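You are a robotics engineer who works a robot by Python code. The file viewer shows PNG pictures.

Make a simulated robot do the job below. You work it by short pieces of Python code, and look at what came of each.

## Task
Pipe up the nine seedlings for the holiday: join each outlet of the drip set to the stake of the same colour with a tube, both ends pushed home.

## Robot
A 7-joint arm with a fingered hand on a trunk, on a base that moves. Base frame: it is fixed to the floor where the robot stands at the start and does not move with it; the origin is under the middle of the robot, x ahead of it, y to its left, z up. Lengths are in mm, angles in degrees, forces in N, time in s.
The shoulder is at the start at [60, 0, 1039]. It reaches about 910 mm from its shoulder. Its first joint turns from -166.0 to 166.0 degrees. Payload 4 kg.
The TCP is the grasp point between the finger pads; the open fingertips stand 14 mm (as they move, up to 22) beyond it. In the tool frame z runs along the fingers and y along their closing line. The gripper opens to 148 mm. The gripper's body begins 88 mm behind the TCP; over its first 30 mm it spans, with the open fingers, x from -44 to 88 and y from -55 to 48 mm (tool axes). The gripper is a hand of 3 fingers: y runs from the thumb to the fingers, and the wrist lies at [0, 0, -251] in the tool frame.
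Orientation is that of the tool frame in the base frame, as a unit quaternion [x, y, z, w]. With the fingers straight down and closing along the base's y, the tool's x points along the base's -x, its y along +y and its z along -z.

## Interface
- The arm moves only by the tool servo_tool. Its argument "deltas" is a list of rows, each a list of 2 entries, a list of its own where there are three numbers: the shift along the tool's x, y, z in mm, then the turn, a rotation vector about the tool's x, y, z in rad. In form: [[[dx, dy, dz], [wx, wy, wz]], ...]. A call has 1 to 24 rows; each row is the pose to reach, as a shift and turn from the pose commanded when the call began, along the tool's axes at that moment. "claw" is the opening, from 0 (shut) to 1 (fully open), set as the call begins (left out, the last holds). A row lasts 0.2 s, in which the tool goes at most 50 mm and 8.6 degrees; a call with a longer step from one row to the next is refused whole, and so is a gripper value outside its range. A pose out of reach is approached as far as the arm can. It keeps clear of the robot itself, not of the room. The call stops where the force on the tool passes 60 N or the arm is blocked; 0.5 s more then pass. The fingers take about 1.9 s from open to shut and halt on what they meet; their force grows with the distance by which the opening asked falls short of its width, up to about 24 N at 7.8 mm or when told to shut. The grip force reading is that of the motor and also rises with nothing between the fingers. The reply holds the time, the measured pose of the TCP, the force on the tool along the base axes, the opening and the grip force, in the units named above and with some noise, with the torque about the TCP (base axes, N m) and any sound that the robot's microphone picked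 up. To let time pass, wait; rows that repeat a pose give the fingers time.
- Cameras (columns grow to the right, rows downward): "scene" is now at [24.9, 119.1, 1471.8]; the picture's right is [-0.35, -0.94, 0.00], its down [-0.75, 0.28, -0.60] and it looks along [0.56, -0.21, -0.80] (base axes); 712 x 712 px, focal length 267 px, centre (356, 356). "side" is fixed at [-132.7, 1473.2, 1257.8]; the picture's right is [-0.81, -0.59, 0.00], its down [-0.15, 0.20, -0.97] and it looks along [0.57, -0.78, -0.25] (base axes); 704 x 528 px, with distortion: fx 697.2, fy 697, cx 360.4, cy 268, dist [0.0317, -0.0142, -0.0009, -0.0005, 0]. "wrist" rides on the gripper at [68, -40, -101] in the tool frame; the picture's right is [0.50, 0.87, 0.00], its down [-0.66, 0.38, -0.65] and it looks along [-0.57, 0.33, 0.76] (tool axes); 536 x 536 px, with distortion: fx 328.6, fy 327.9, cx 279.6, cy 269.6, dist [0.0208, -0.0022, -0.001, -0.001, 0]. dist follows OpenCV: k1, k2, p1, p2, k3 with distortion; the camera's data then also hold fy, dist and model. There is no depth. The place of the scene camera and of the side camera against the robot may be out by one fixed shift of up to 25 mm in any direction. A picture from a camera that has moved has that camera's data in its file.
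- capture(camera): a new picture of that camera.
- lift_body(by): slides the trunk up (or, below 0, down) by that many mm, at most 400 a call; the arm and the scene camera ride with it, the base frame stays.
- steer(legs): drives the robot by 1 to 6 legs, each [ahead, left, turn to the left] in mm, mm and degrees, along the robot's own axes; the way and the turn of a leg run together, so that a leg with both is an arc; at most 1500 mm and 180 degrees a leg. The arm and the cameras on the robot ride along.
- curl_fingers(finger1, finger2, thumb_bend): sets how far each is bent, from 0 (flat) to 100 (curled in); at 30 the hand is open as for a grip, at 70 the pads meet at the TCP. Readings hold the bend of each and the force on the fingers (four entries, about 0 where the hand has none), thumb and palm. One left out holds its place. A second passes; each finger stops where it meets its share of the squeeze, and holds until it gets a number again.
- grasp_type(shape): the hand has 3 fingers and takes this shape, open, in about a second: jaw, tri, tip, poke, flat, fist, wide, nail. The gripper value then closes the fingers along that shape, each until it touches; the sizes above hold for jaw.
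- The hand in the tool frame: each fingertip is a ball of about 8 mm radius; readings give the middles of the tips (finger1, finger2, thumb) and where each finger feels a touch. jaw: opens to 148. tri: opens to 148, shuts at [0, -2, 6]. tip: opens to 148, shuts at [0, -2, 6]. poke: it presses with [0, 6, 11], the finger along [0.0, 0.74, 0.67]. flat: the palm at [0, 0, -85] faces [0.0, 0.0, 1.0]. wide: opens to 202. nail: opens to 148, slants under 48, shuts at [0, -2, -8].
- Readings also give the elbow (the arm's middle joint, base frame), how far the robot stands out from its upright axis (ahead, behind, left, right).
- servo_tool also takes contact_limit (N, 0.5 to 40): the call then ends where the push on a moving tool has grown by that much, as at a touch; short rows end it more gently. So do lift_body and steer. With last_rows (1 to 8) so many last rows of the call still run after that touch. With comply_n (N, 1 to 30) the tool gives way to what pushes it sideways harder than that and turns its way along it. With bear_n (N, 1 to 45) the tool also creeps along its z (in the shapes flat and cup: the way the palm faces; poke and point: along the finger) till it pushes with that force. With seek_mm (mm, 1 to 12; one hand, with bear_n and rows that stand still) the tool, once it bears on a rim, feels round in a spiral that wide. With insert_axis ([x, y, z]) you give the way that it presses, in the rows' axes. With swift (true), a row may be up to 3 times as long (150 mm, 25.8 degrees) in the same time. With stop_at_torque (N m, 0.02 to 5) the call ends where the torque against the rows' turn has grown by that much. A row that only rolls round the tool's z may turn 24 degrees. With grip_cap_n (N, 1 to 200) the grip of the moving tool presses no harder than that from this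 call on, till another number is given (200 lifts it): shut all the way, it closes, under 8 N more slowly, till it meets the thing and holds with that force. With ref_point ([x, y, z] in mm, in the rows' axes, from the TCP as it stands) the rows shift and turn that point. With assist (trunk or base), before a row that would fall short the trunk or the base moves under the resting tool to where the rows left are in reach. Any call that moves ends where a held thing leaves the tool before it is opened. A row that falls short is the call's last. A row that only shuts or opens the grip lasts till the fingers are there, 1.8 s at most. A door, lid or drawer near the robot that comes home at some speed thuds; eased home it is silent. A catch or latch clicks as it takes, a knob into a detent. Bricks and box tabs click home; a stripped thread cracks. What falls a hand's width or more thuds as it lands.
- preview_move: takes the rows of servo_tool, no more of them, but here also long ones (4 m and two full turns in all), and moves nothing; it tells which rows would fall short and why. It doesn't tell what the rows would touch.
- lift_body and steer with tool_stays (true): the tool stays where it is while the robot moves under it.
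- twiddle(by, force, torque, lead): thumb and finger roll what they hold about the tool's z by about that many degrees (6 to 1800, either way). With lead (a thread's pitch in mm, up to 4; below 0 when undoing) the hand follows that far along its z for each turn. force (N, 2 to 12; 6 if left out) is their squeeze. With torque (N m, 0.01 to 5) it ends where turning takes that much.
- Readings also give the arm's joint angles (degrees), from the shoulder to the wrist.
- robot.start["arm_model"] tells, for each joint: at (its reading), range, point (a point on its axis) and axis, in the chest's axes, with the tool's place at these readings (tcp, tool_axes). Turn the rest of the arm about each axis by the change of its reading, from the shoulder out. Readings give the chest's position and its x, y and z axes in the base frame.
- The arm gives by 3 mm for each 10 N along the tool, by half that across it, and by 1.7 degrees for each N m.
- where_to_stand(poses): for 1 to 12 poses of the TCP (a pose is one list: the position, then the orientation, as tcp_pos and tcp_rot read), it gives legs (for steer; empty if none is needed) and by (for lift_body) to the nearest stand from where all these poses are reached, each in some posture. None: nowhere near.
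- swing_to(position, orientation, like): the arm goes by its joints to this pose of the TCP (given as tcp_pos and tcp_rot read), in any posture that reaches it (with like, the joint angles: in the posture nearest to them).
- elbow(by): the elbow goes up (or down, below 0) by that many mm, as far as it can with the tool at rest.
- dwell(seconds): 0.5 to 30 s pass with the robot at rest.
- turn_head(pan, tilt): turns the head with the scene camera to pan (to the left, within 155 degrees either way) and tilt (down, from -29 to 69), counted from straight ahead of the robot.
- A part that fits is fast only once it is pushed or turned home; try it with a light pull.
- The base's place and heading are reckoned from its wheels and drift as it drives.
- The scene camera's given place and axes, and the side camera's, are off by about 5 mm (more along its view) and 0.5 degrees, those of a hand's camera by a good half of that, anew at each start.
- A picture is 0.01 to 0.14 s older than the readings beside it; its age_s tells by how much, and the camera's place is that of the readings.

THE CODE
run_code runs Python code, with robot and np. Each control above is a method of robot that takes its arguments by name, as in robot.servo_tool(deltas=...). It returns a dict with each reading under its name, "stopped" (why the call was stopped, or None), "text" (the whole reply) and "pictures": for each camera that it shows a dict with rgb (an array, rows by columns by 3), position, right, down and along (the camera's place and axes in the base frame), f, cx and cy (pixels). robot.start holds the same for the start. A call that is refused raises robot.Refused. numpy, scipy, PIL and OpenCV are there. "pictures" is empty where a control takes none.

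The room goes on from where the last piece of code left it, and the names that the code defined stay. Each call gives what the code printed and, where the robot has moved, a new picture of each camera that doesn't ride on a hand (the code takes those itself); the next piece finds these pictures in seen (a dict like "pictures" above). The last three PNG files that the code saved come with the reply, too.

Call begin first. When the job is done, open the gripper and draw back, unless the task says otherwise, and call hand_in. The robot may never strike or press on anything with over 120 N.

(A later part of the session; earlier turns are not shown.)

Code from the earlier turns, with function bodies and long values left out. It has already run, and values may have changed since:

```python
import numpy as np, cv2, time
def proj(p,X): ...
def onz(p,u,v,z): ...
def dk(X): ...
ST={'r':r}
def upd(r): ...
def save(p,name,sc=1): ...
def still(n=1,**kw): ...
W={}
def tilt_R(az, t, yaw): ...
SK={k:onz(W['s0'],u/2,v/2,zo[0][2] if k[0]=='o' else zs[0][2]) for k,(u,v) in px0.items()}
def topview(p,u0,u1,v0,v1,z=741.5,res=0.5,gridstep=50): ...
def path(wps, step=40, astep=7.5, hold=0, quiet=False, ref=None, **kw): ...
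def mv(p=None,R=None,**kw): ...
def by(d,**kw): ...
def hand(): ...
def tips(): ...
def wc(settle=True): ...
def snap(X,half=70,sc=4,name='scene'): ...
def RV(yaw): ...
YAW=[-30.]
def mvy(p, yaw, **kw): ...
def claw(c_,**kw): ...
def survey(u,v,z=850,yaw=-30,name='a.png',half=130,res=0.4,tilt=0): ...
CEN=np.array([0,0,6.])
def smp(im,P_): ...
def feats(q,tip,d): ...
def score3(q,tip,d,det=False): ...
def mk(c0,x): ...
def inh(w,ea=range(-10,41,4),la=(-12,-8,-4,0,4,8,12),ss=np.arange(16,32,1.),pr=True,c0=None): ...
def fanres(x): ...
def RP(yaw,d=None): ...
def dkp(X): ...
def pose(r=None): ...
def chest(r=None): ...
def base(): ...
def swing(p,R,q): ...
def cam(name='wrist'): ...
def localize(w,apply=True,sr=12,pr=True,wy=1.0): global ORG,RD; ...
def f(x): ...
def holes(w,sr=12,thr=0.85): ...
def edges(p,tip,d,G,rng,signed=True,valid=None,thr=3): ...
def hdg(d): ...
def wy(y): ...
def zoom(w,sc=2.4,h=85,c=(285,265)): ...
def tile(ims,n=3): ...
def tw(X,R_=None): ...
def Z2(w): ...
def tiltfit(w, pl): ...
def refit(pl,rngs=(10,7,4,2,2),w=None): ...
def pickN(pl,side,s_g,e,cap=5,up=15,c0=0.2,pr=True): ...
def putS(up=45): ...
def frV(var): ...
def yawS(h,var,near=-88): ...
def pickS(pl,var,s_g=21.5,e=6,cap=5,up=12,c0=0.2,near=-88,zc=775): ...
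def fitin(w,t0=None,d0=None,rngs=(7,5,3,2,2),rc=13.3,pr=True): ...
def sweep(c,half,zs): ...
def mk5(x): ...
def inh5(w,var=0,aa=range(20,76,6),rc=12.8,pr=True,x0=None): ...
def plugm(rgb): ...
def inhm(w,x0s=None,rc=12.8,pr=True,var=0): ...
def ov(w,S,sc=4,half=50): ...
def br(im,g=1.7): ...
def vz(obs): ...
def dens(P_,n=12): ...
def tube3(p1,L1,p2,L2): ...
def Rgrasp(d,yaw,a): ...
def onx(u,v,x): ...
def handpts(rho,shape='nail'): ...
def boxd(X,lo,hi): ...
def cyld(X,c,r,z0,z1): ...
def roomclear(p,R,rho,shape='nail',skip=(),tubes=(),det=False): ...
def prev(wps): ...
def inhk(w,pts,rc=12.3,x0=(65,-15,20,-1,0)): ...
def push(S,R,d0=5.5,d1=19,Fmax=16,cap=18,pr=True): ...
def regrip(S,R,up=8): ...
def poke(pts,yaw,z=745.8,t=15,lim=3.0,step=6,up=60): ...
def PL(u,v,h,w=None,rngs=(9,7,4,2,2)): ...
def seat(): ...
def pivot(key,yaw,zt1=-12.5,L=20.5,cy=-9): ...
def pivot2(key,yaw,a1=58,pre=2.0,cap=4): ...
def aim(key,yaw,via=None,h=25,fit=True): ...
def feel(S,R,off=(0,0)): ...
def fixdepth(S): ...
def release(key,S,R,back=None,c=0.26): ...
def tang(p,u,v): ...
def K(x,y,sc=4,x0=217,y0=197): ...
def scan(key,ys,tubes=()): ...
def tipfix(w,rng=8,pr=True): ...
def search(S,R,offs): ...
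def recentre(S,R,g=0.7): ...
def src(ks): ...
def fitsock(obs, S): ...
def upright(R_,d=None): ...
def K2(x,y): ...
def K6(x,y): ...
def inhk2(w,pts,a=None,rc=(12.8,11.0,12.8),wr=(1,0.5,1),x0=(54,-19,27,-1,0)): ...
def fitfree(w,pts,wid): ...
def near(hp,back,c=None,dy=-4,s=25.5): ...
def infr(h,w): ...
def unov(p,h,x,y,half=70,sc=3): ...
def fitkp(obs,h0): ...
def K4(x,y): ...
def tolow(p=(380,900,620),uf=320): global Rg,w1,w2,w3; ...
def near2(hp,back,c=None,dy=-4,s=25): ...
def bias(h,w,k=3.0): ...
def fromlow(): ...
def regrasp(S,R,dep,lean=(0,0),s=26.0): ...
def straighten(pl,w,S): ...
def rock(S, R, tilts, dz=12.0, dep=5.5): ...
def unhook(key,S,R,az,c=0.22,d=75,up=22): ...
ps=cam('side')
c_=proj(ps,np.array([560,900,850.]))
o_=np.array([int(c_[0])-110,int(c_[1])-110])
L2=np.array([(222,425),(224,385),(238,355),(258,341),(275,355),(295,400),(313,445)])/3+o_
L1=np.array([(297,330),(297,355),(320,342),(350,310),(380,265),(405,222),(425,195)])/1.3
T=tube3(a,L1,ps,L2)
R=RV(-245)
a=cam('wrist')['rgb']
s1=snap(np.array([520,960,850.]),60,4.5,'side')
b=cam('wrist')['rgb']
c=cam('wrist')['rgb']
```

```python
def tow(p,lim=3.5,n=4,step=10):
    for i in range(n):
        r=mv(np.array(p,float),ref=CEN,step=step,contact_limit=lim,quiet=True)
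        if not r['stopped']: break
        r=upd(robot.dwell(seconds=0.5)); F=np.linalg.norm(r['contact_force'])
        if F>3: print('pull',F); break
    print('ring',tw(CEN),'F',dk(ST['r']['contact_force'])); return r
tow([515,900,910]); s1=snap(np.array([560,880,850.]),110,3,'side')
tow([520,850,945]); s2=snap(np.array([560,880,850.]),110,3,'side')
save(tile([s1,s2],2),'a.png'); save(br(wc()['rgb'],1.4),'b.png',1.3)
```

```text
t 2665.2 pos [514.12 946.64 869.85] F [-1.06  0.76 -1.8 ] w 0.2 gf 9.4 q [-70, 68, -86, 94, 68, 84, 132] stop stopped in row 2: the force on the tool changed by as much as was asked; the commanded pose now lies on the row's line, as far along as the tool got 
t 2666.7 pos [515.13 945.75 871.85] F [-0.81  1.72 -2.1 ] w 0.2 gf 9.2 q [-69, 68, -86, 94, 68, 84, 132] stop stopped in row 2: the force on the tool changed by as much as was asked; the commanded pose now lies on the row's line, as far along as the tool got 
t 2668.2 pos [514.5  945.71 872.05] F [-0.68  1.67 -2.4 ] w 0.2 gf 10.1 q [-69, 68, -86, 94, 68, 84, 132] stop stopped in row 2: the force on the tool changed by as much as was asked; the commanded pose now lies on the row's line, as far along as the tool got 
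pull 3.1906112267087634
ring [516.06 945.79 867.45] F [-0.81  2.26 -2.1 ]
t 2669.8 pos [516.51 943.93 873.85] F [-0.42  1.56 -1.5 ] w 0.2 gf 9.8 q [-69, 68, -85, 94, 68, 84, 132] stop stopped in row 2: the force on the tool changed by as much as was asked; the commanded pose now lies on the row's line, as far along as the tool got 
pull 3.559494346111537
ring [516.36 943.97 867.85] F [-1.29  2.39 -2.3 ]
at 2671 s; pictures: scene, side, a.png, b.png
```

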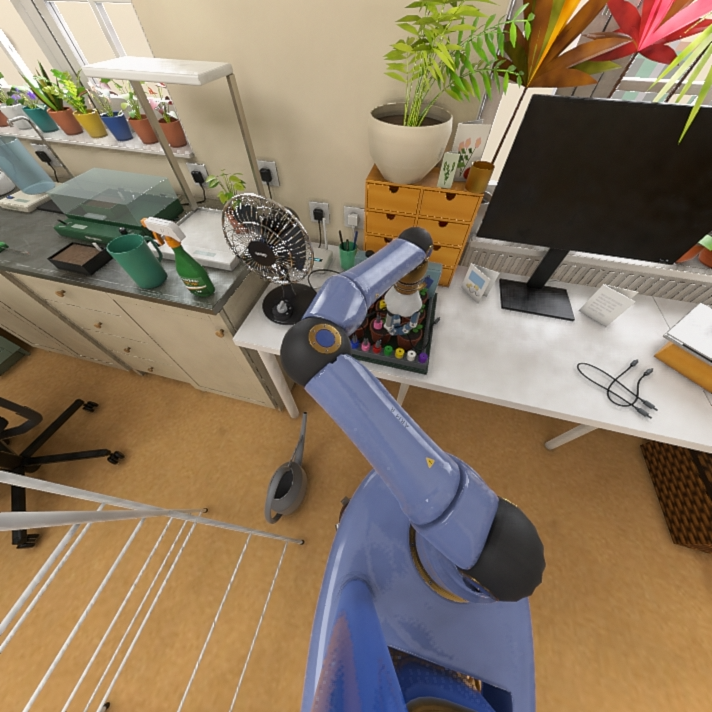

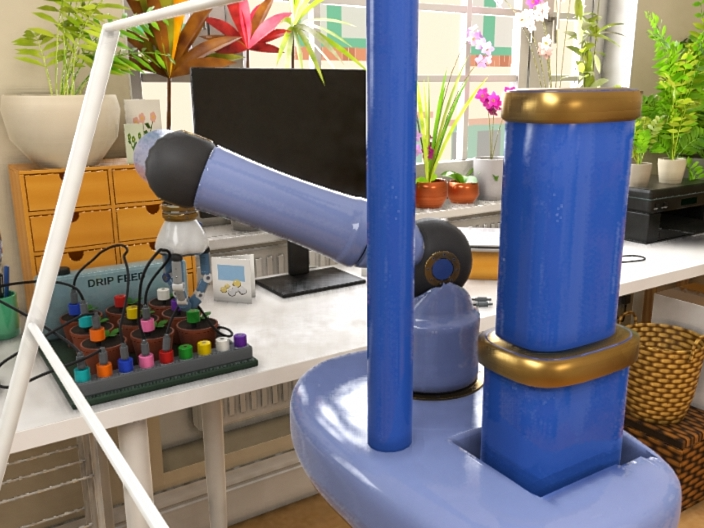

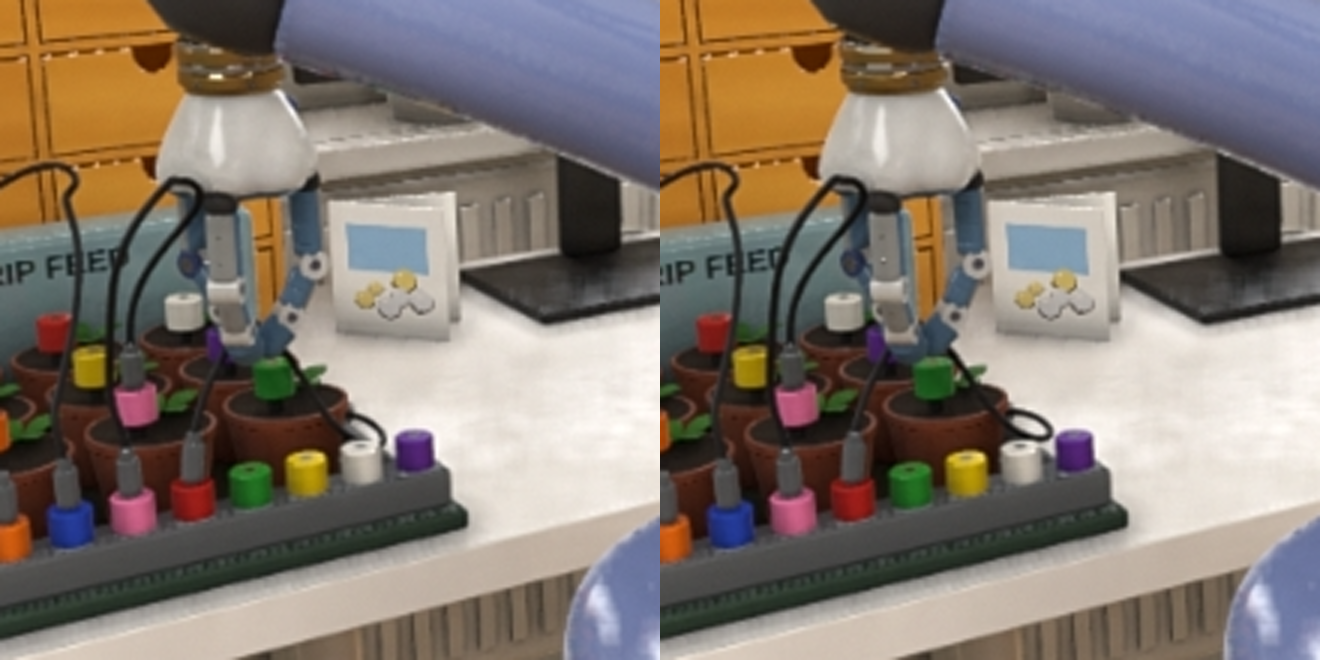

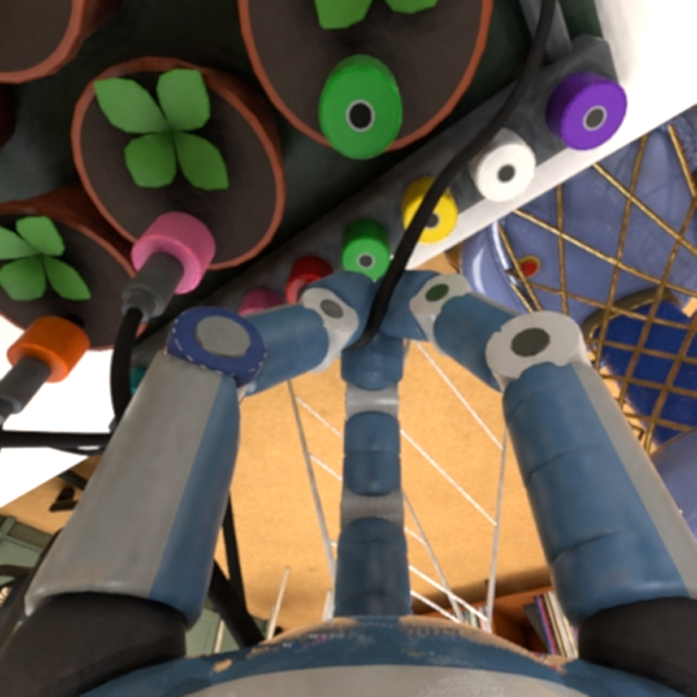

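```python
r=mv(np.array([510,952,838.]),ref=CEN,step=6,quiet=True); hand(); a=cam('wrist')['rgb']
tow([505,900,835],n=2); b=cam('wrist')['rgb']; s1=snap(np.array([560,880,850.]),110,3,'side')
save(s1,'a.png'); save(br(tile([a,b],2),1.4),'b.png',1.2)
```

```text
tips [[6.0, 3.6, 5.7], [-6.4, 2.6, 5.5], [0.3, -5.0, 5.8]] ff [0.0, 0.0, 0.0, 0.0, 0.1, 0.0] gf 10.1 touch None F [ 0.34 -0.3   0.4 ]
t 2674.4 pos [505.35 920.1  844.25] F [-0.07  2.56 -0.5 ] w 0.2 gf 9.8 q [-69, 69, -83, 100, 70, 80, 127] stop stopped in row 5: the force on the tool changed by as much as was asked; the commanded pose now lies on the row's line, as far along as the tool got 
pull 3.095157508108432
ring [505.63 919.87 838.65] F [-0.85  2.89 -0.7 ]
at 2675 s; pictures: scene, side, a.png, b.png
```

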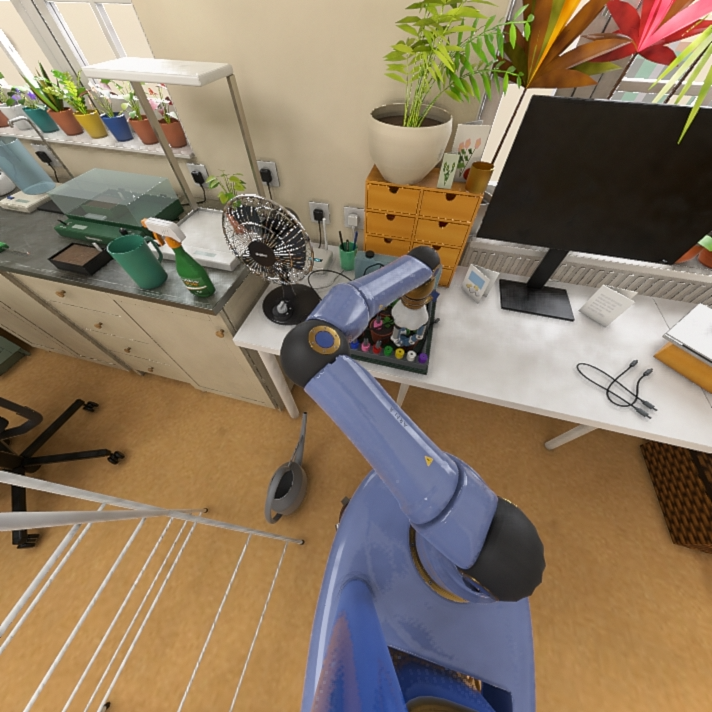

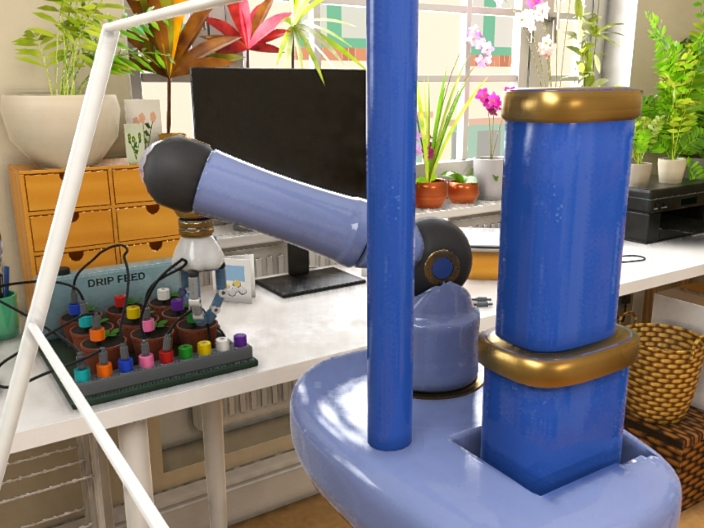

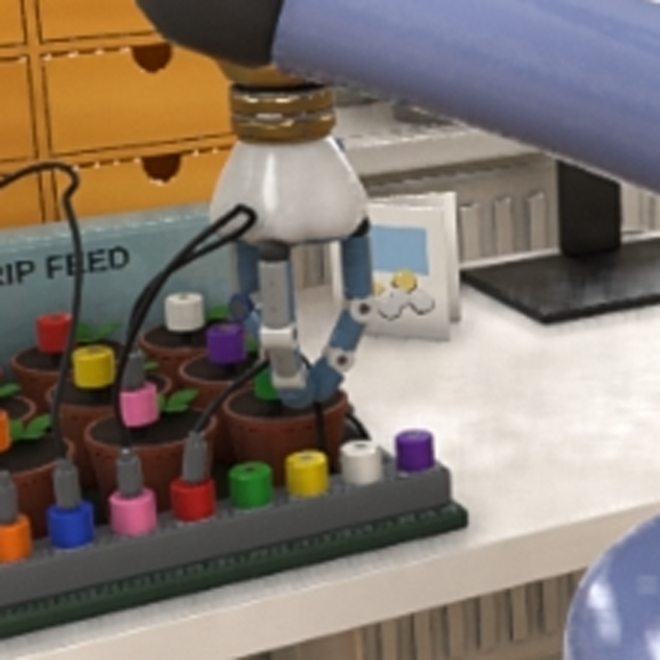

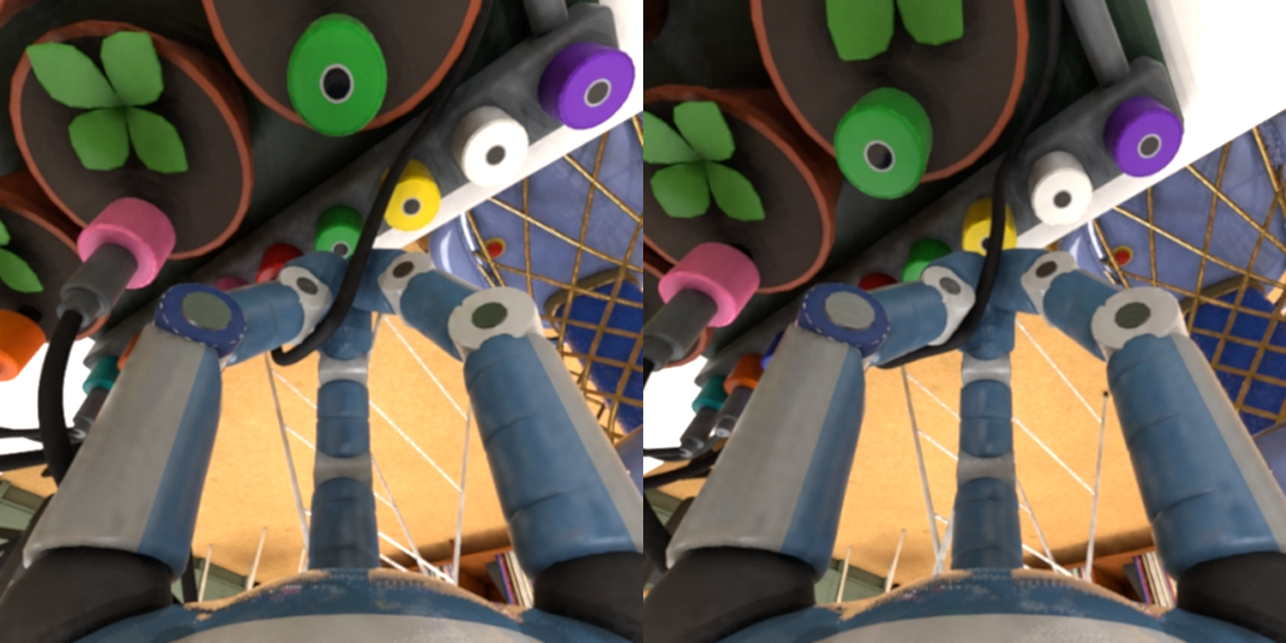

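```python
r=mv(np.array([505,935,850.]),ref=CEN,step=6,quiet=True)
claw(0.3,grip_cap_n=200)
r=mv(np.array([505,930,915.]),ref=CEN,step=10,contact_limit=3,quiet=True)
r=mv(np.array([540,830,915.]),ref=CEN,step=20,contact_limit=3,quiet=True); s1=snap(np.array([560,900,850.]),110,3,'side')
r=mvy([640,850,900],-190,step=20,quiet=True,claw=0.8); w1=wc(); localize(w1)
r=mvy([620,800,900],-150,step=20,quiet=True); w2=wc()
save(s1,'a.png'); save(br(tile([w1['rgb'],w2['rgb']],2),1.6),'b.png',1.3)
```

```text
loc n 5 shift [ 0.62 -1.66 -0.56 -0.03] res 0.35
at 2691 s; pictures: scene, side, a.png, b.png
```

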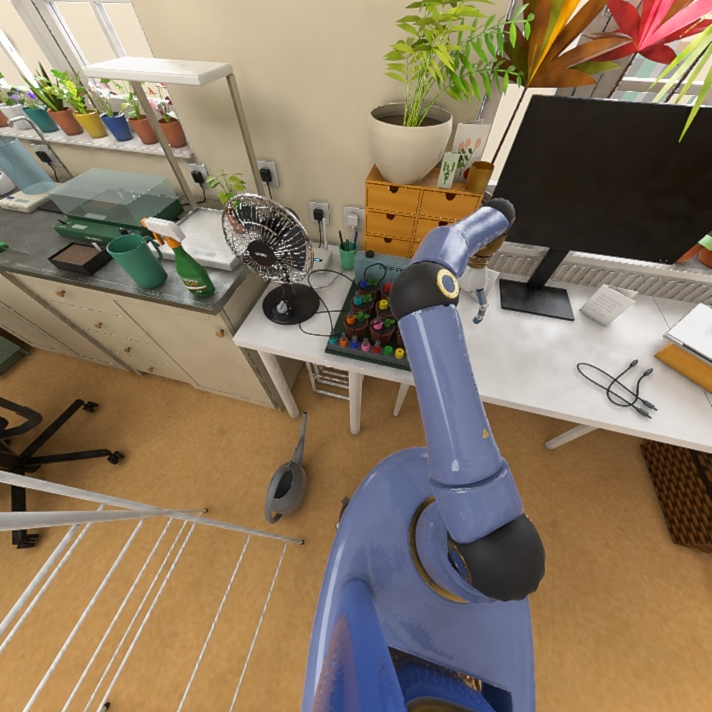

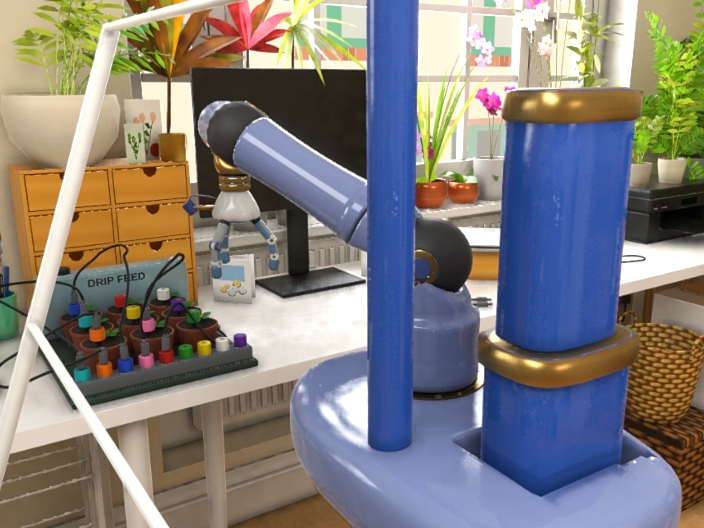

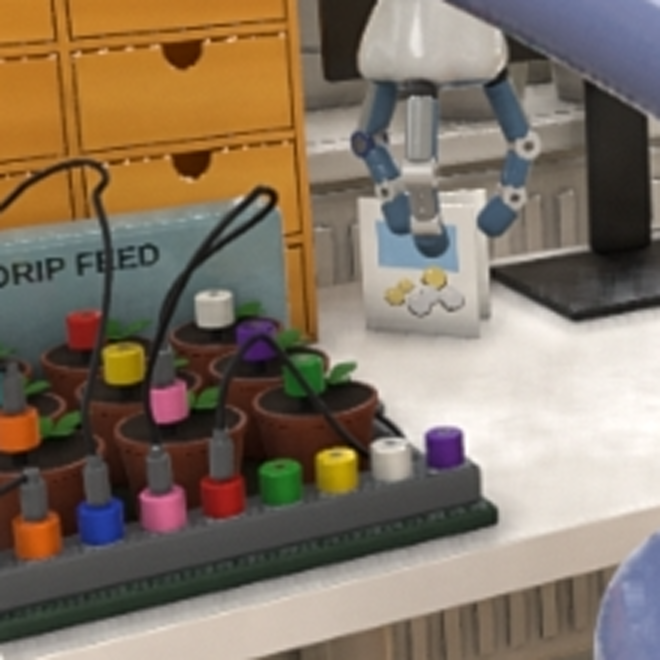

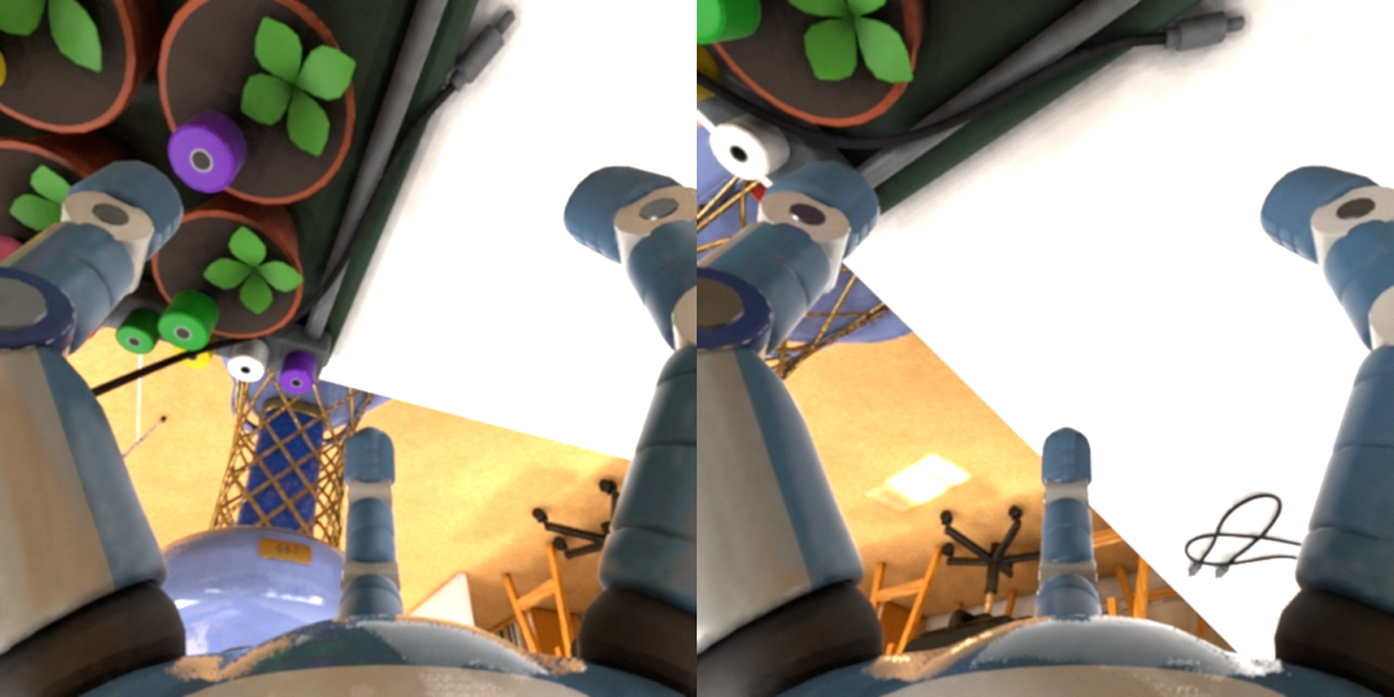

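```python
L1=np.array([(511,13),(460,77),(445,92),(422,118),(400,155),(370,210),(340,265),(318,298),(290,325),(250,340),(200,351),(150,368),(105,388)])/1.3
L2=(np.array([(1245,22),(1170,38),(1120,43),(1070,58),(1010,90),(960,118),(900,138),(850,143),(800,133),(750,112),(700,78)])-[697,0])/1.3
T=tube3(w1,L1,w2,L2); print(T.round(1))
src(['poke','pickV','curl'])
```

```text
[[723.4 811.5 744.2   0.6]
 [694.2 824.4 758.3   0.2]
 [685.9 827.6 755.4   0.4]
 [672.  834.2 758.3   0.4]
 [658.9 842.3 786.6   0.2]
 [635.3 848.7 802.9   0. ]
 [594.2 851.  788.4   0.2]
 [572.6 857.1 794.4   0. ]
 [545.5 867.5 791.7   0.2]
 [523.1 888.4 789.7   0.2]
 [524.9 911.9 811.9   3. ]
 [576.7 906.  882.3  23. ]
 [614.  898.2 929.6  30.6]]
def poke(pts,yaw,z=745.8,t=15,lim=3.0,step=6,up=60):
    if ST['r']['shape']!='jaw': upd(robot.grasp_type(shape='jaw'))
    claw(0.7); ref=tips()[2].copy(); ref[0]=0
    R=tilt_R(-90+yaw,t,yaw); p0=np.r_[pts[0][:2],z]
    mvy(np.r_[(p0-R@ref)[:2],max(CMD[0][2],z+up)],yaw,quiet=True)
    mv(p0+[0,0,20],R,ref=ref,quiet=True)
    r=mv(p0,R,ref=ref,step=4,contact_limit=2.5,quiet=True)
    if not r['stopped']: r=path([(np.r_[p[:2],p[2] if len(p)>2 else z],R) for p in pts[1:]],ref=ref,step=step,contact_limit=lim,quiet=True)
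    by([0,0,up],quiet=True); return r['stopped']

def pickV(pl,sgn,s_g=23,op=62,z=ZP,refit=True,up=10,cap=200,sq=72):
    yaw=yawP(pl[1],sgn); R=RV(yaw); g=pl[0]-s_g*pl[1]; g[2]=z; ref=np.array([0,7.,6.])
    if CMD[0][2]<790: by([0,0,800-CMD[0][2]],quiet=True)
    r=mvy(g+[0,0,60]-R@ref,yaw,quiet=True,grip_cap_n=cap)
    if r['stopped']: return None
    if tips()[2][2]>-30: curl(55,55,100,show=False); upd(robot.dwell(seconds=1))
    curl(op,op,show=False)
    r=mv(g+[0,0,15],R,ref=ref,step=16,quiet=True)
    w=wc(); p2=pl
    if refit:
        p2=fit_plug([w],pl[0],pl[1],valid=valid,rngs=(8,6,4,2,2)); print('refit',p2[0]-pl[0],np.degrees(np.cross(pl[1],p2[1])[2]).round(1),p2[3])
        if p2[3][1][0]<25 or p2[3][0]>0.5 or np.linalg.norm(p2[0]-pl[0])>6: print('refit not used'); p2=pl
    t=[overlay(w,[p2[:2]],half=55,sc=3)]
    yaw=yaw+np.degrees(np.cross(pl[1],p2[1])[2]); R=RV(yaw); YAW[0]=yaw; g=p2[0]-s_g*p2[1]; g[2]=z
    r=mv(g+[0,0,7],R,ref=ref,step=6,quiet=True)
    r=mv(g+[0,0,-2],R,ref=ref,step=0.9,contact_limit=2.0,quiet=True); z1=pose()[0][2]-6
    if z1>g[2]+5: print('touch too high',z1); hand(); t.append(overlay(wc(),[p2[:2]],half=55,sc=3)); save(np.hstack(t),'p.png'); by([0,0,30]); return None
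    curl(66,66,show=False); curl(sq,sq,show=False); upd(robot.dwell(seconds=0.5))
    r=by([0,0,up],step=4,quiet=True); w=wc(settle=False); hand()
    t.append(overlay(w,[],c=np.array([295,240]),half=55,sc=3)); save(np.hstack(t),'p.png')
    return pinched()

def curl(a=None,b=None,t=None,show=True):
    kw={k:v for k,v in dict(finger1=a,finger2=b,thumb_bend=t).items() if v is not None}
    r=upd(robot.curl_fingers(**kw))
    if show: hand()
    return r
at 2691 s; pictures: none, as the robot has not moved
```

```python
r=mvy([600,740,860],50,step=25,quiet=True,claw=0.9)
r=mv([610,760,800],tilt_R(255,30,50),step=20,quiet=True); w3=wc(); localize(w3)
save(br(w3['rgb'],2.0),'b.png',1.6)
```

```text
no holes
at 2699 s; pictures: scene, side, b.png
```

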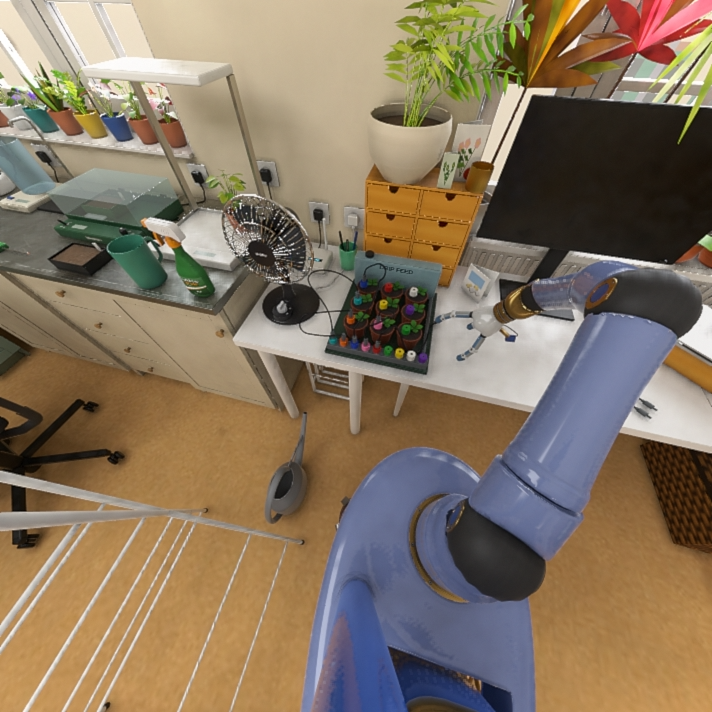

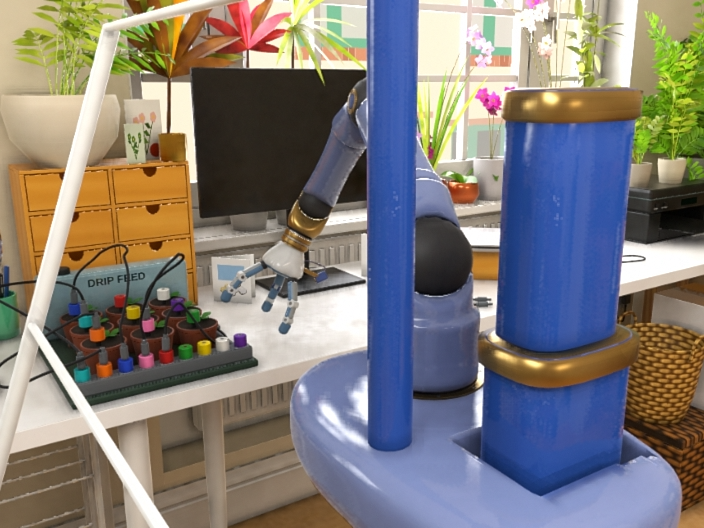

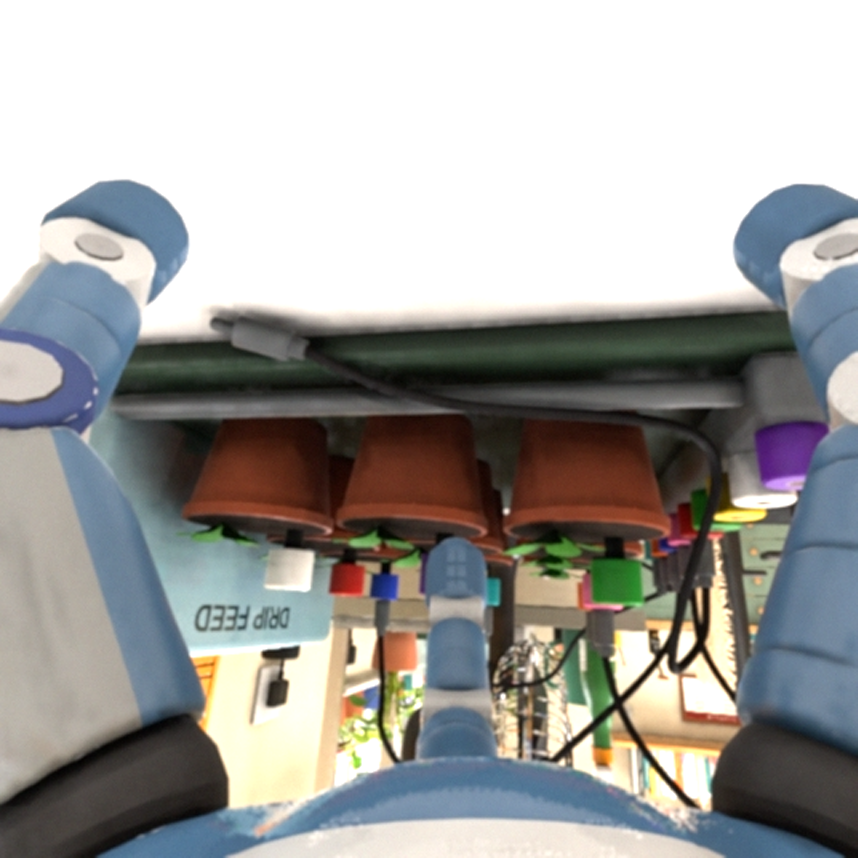

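```python
L3=np.array([(210,322),(305,352),(350,373),(400,394),(450,404),(520,413),(600,418),(660,423),(695,435),(715,460),(712,500),(697,555),(680,615),(672,660)])/1.6
T=tube3(w1,L1,w3,L3); print(T.round(1))
print([onz(w1,*np.array(p)/1.3,z).round(1) for p,z in [((405,80),760),((350,225),760)]])
for v_ in (845,850,855): print(v_,[ (proj(w3,np.array([620,v_,z]))*1.6).round() for z in (750,760,770,780)])
```

```text
[[723.3 810.5 740.3   1. ]
 [693.1 822.  746.8   0.4]
 [684.8 826.5 748.7   0.6]
 [671.4 833.1 753.4   0.4]
 [652.5 837.9 760.5   0.2]
 [621.1 843.1 766.2   0. ]
 [583.6 848.5 769.    0.4]
 [555.9 854.5 769.4   0.2]
 [529.9 866.4 771.6   0.6]
 [516.8 888.8 782.5   0.2]
 [517.  914.7 804.5   0.2]
 [523.2 933.4 832.8   0.2]
 [528.  945.5 856.4   0. ]]
[array([684.2, 849. , 760. ]), array([606. , 850.1, 760. ])]
845 [array([472., 372.]), array([471., 394.]), array([470., 416.]), array([470., 439.])]
850 [array([474., 377.]), array([473., 399.]), array([472., 421.]), array([471., 443.])]
855 [array([475., 382.]), array([475., 403.]), array([474., 425.]), array([473., 447.])]
at 2699 s; pictures: none, as the robot has not moved
```

```python
save(br(topview(w1,520,760,760,1000,res=0.3,z=805),1.6),'a.png'); save(br(topview(w1,520,760,760,1000,res=0.3,z=763),2.2),'b.png'); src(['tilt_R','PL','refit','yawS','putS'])
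```

```text
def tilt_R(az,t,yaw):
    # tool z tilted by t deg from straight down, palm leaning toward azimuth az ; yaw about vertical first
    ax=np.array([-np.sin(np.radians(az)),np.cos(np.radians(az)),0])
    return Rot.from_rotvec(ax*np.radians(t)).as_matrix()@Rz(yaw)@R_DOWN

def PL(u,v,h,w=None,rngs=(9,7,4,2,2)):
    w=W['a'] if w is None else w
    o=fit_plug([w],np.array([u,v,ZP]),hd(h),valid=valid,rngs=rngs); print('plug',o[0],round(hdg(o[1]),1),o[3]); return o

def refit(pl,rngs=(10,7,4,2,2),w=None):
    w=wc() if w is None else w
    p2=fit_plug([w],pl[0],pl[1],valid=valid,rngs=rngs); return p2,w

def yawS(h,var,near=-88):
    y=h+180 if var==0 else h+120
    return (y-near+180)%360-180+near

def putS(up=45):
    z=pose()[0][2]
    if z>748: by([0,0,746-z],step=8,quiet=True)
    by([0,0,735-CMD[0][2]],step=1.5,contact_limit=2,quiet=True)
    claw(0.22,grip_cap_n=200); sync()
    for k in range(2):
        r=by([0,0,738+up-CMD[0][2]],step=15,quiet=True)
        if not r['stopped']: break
at 2699 s; pictures: a.png, b.png
```

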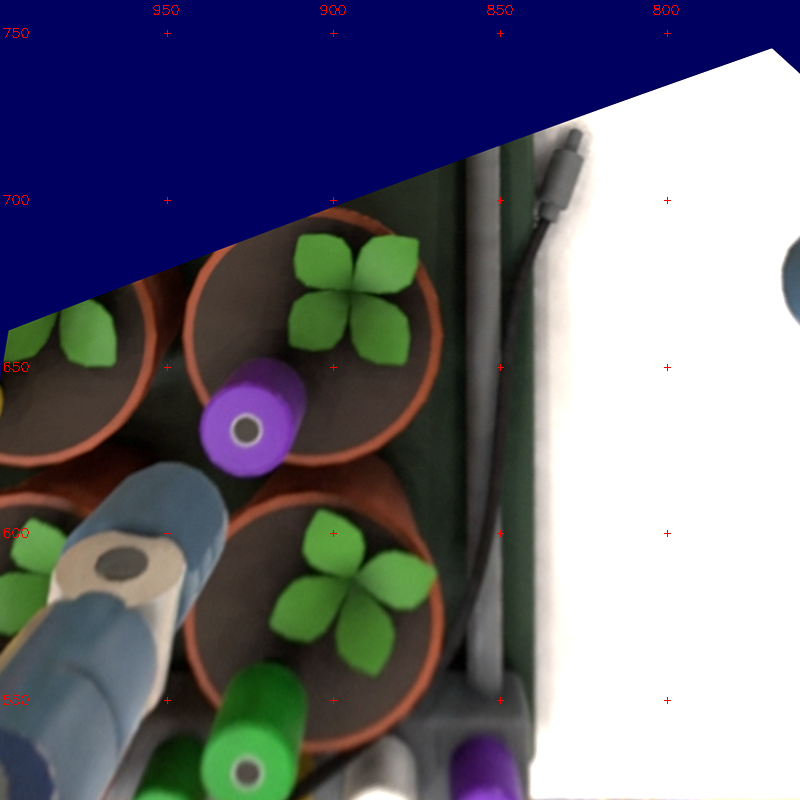

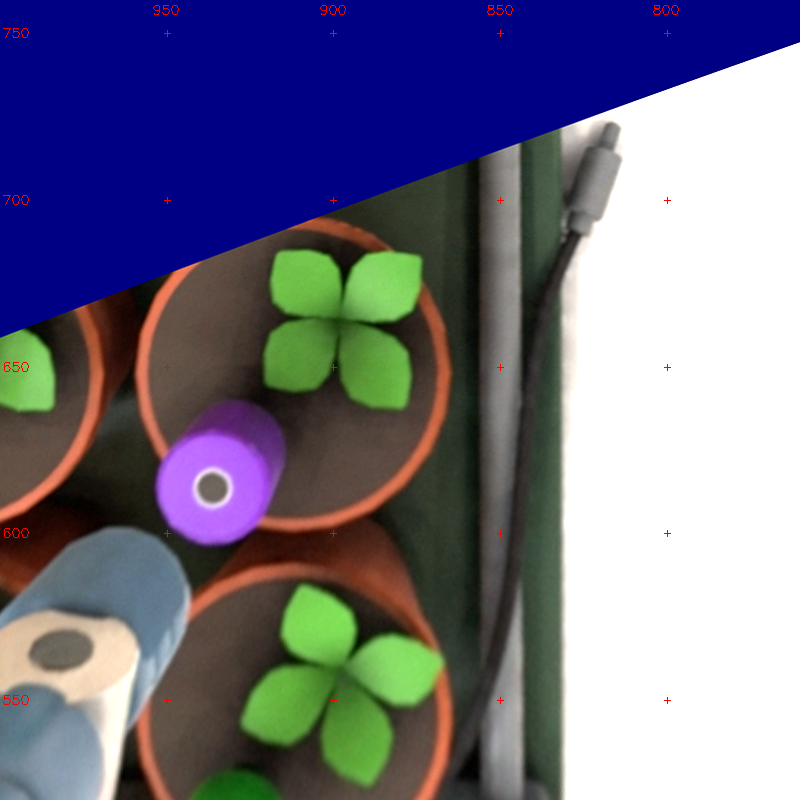

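```python
r=mv([600,750,860],RV(50),step=25,quiet=True)
r=mvy([610,770,870],-180,step=25,quiet=True,claw=1.0); claw(1.0)
ref=tips()[2].copy(); ref[0]=0; print(ref); R=tilt_R(90,8,-180)
r=mv(np.array([612,858,830.]),R,ref=ref,step=15,quiet=True); w=wc(); localize(w)
r=mv(np.array([612,858,790.]),R,ref=ref,step=8,contact_limit=2.5,quiet=True)
r=mv(np.array([612,858,773.]),R,ref=ref,step=2,contact_limit=2.5,quiet=True); print(tw(ref)); a=wc()
save(br(a['rgb'],1.8),'a.png',1.5)
```

```text
[  0.  -82.8   6.2]
no holes
[612.89 856.5  773.28]
at 2715 s; pictures: scene, side, a.png
```

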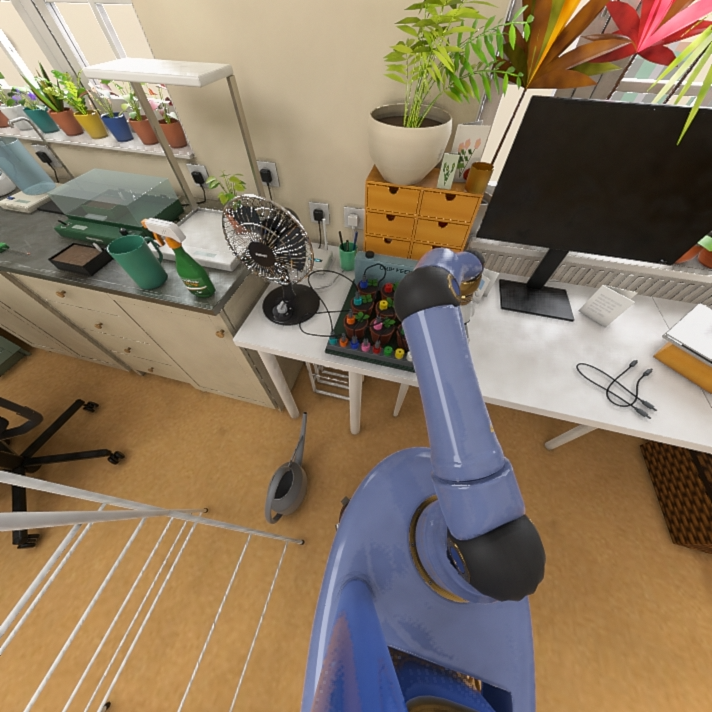

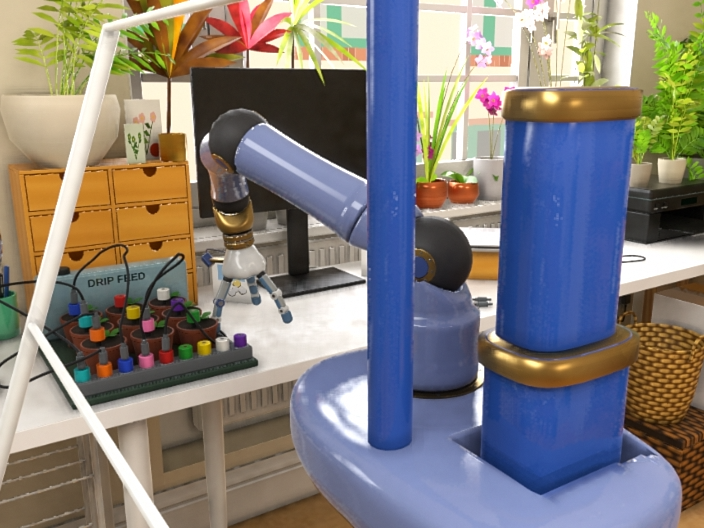

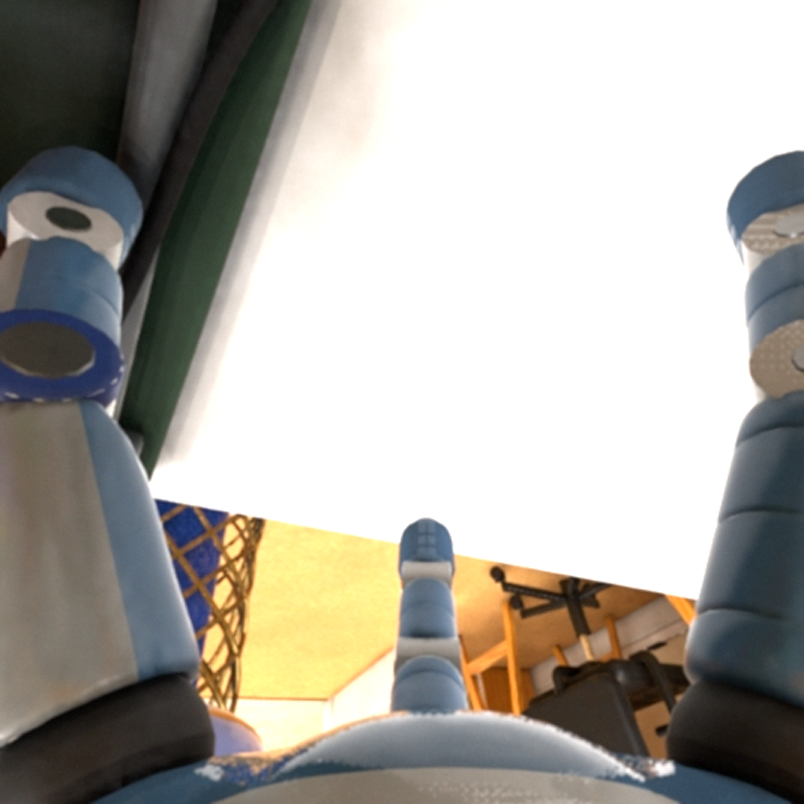

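```python
ims=[]
for seg in ([(612,850,774),(612,844,772.5),(612,838,767),(612,832,762)],[(613,822,760),(614,815,752),(616,808,747),(625,785,746.5)]):
    r=path([(np.array(p,float),R) for p in seg],ref=ref,step=3,contact_limit=3,quiet=True); print(tw(ref),r['stopped']); ims.append(cam('wrist')['rgb'])
    if r['stopped']: break
save(br(tile(ims,2),1.4),'a.png',1.2); print(onz(cam('scene'),470,300,736),onz(cam('scene'),488,303,736))
```

```text
[612.39 832.4  761.11] None
[625.11 786.27 745.51] None
[870.25 707.24 736.  ] [870.97 640.96 736.  ]
at 2723 s; pictures: scene, side, a.png
```

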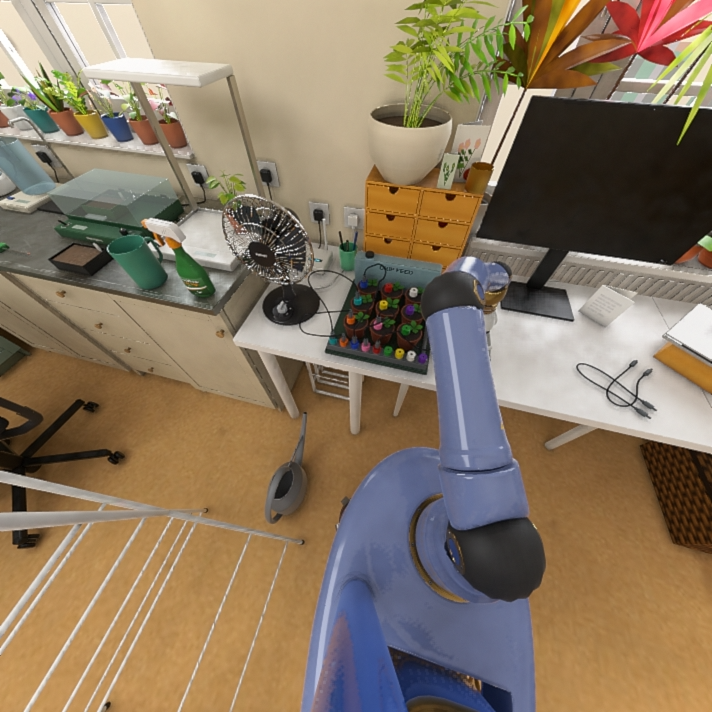

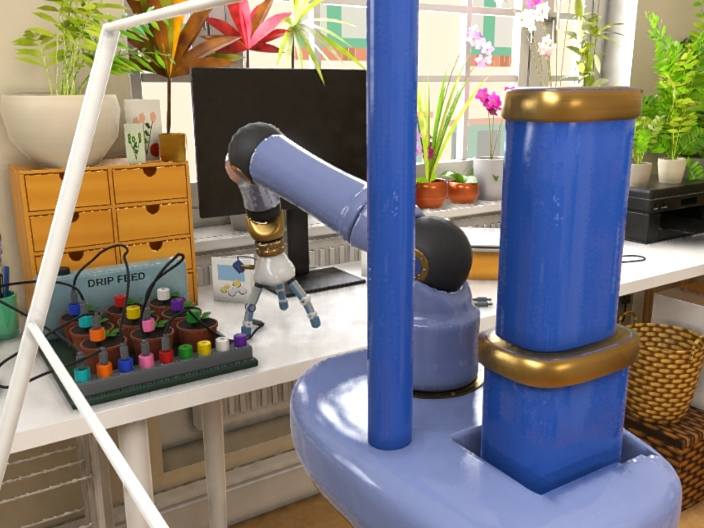

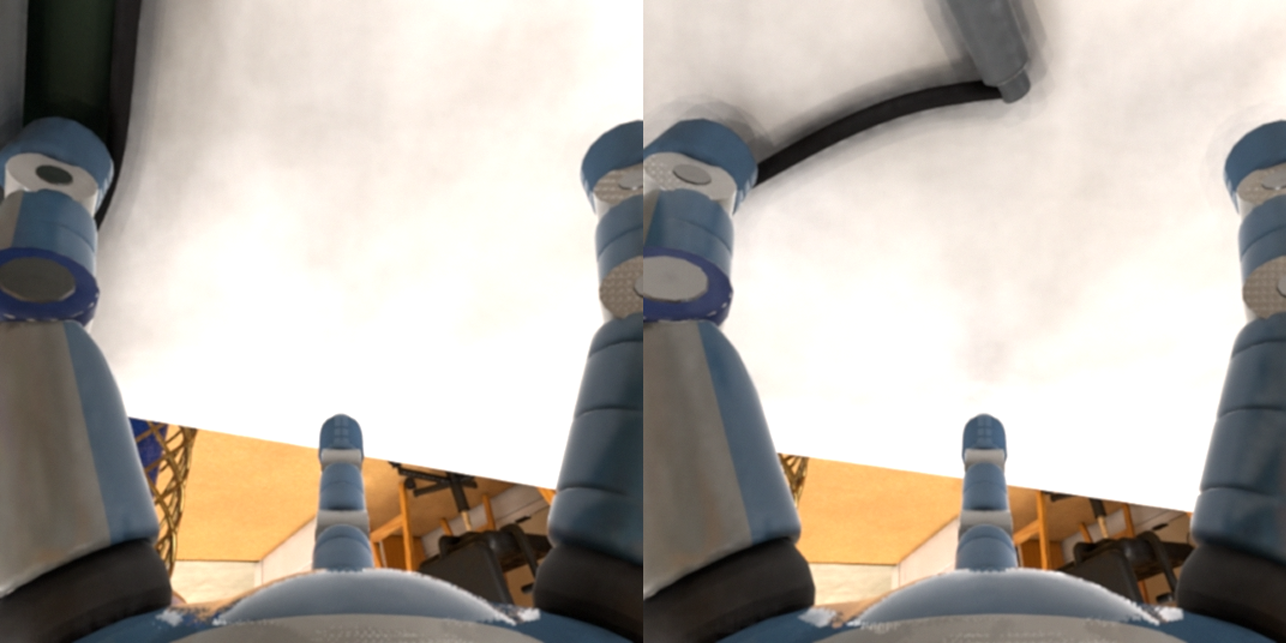

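```python
s0=snap(np.array([650,770,750.]),50,6,'side')
r=by([0,4,60],step=10,quiet=True,contact_limit=3); s1=snap(np.array([650,770,750.]),50,6,'side')
survey(670,770,850,-150,half=110,res=0.3); save(tile([s0,s1],2),'b.png'); save(W['a'],'c.png',1.3)
```

```text
at 2730 s; pictures: scene, side, a.png, b.png, c.png
```

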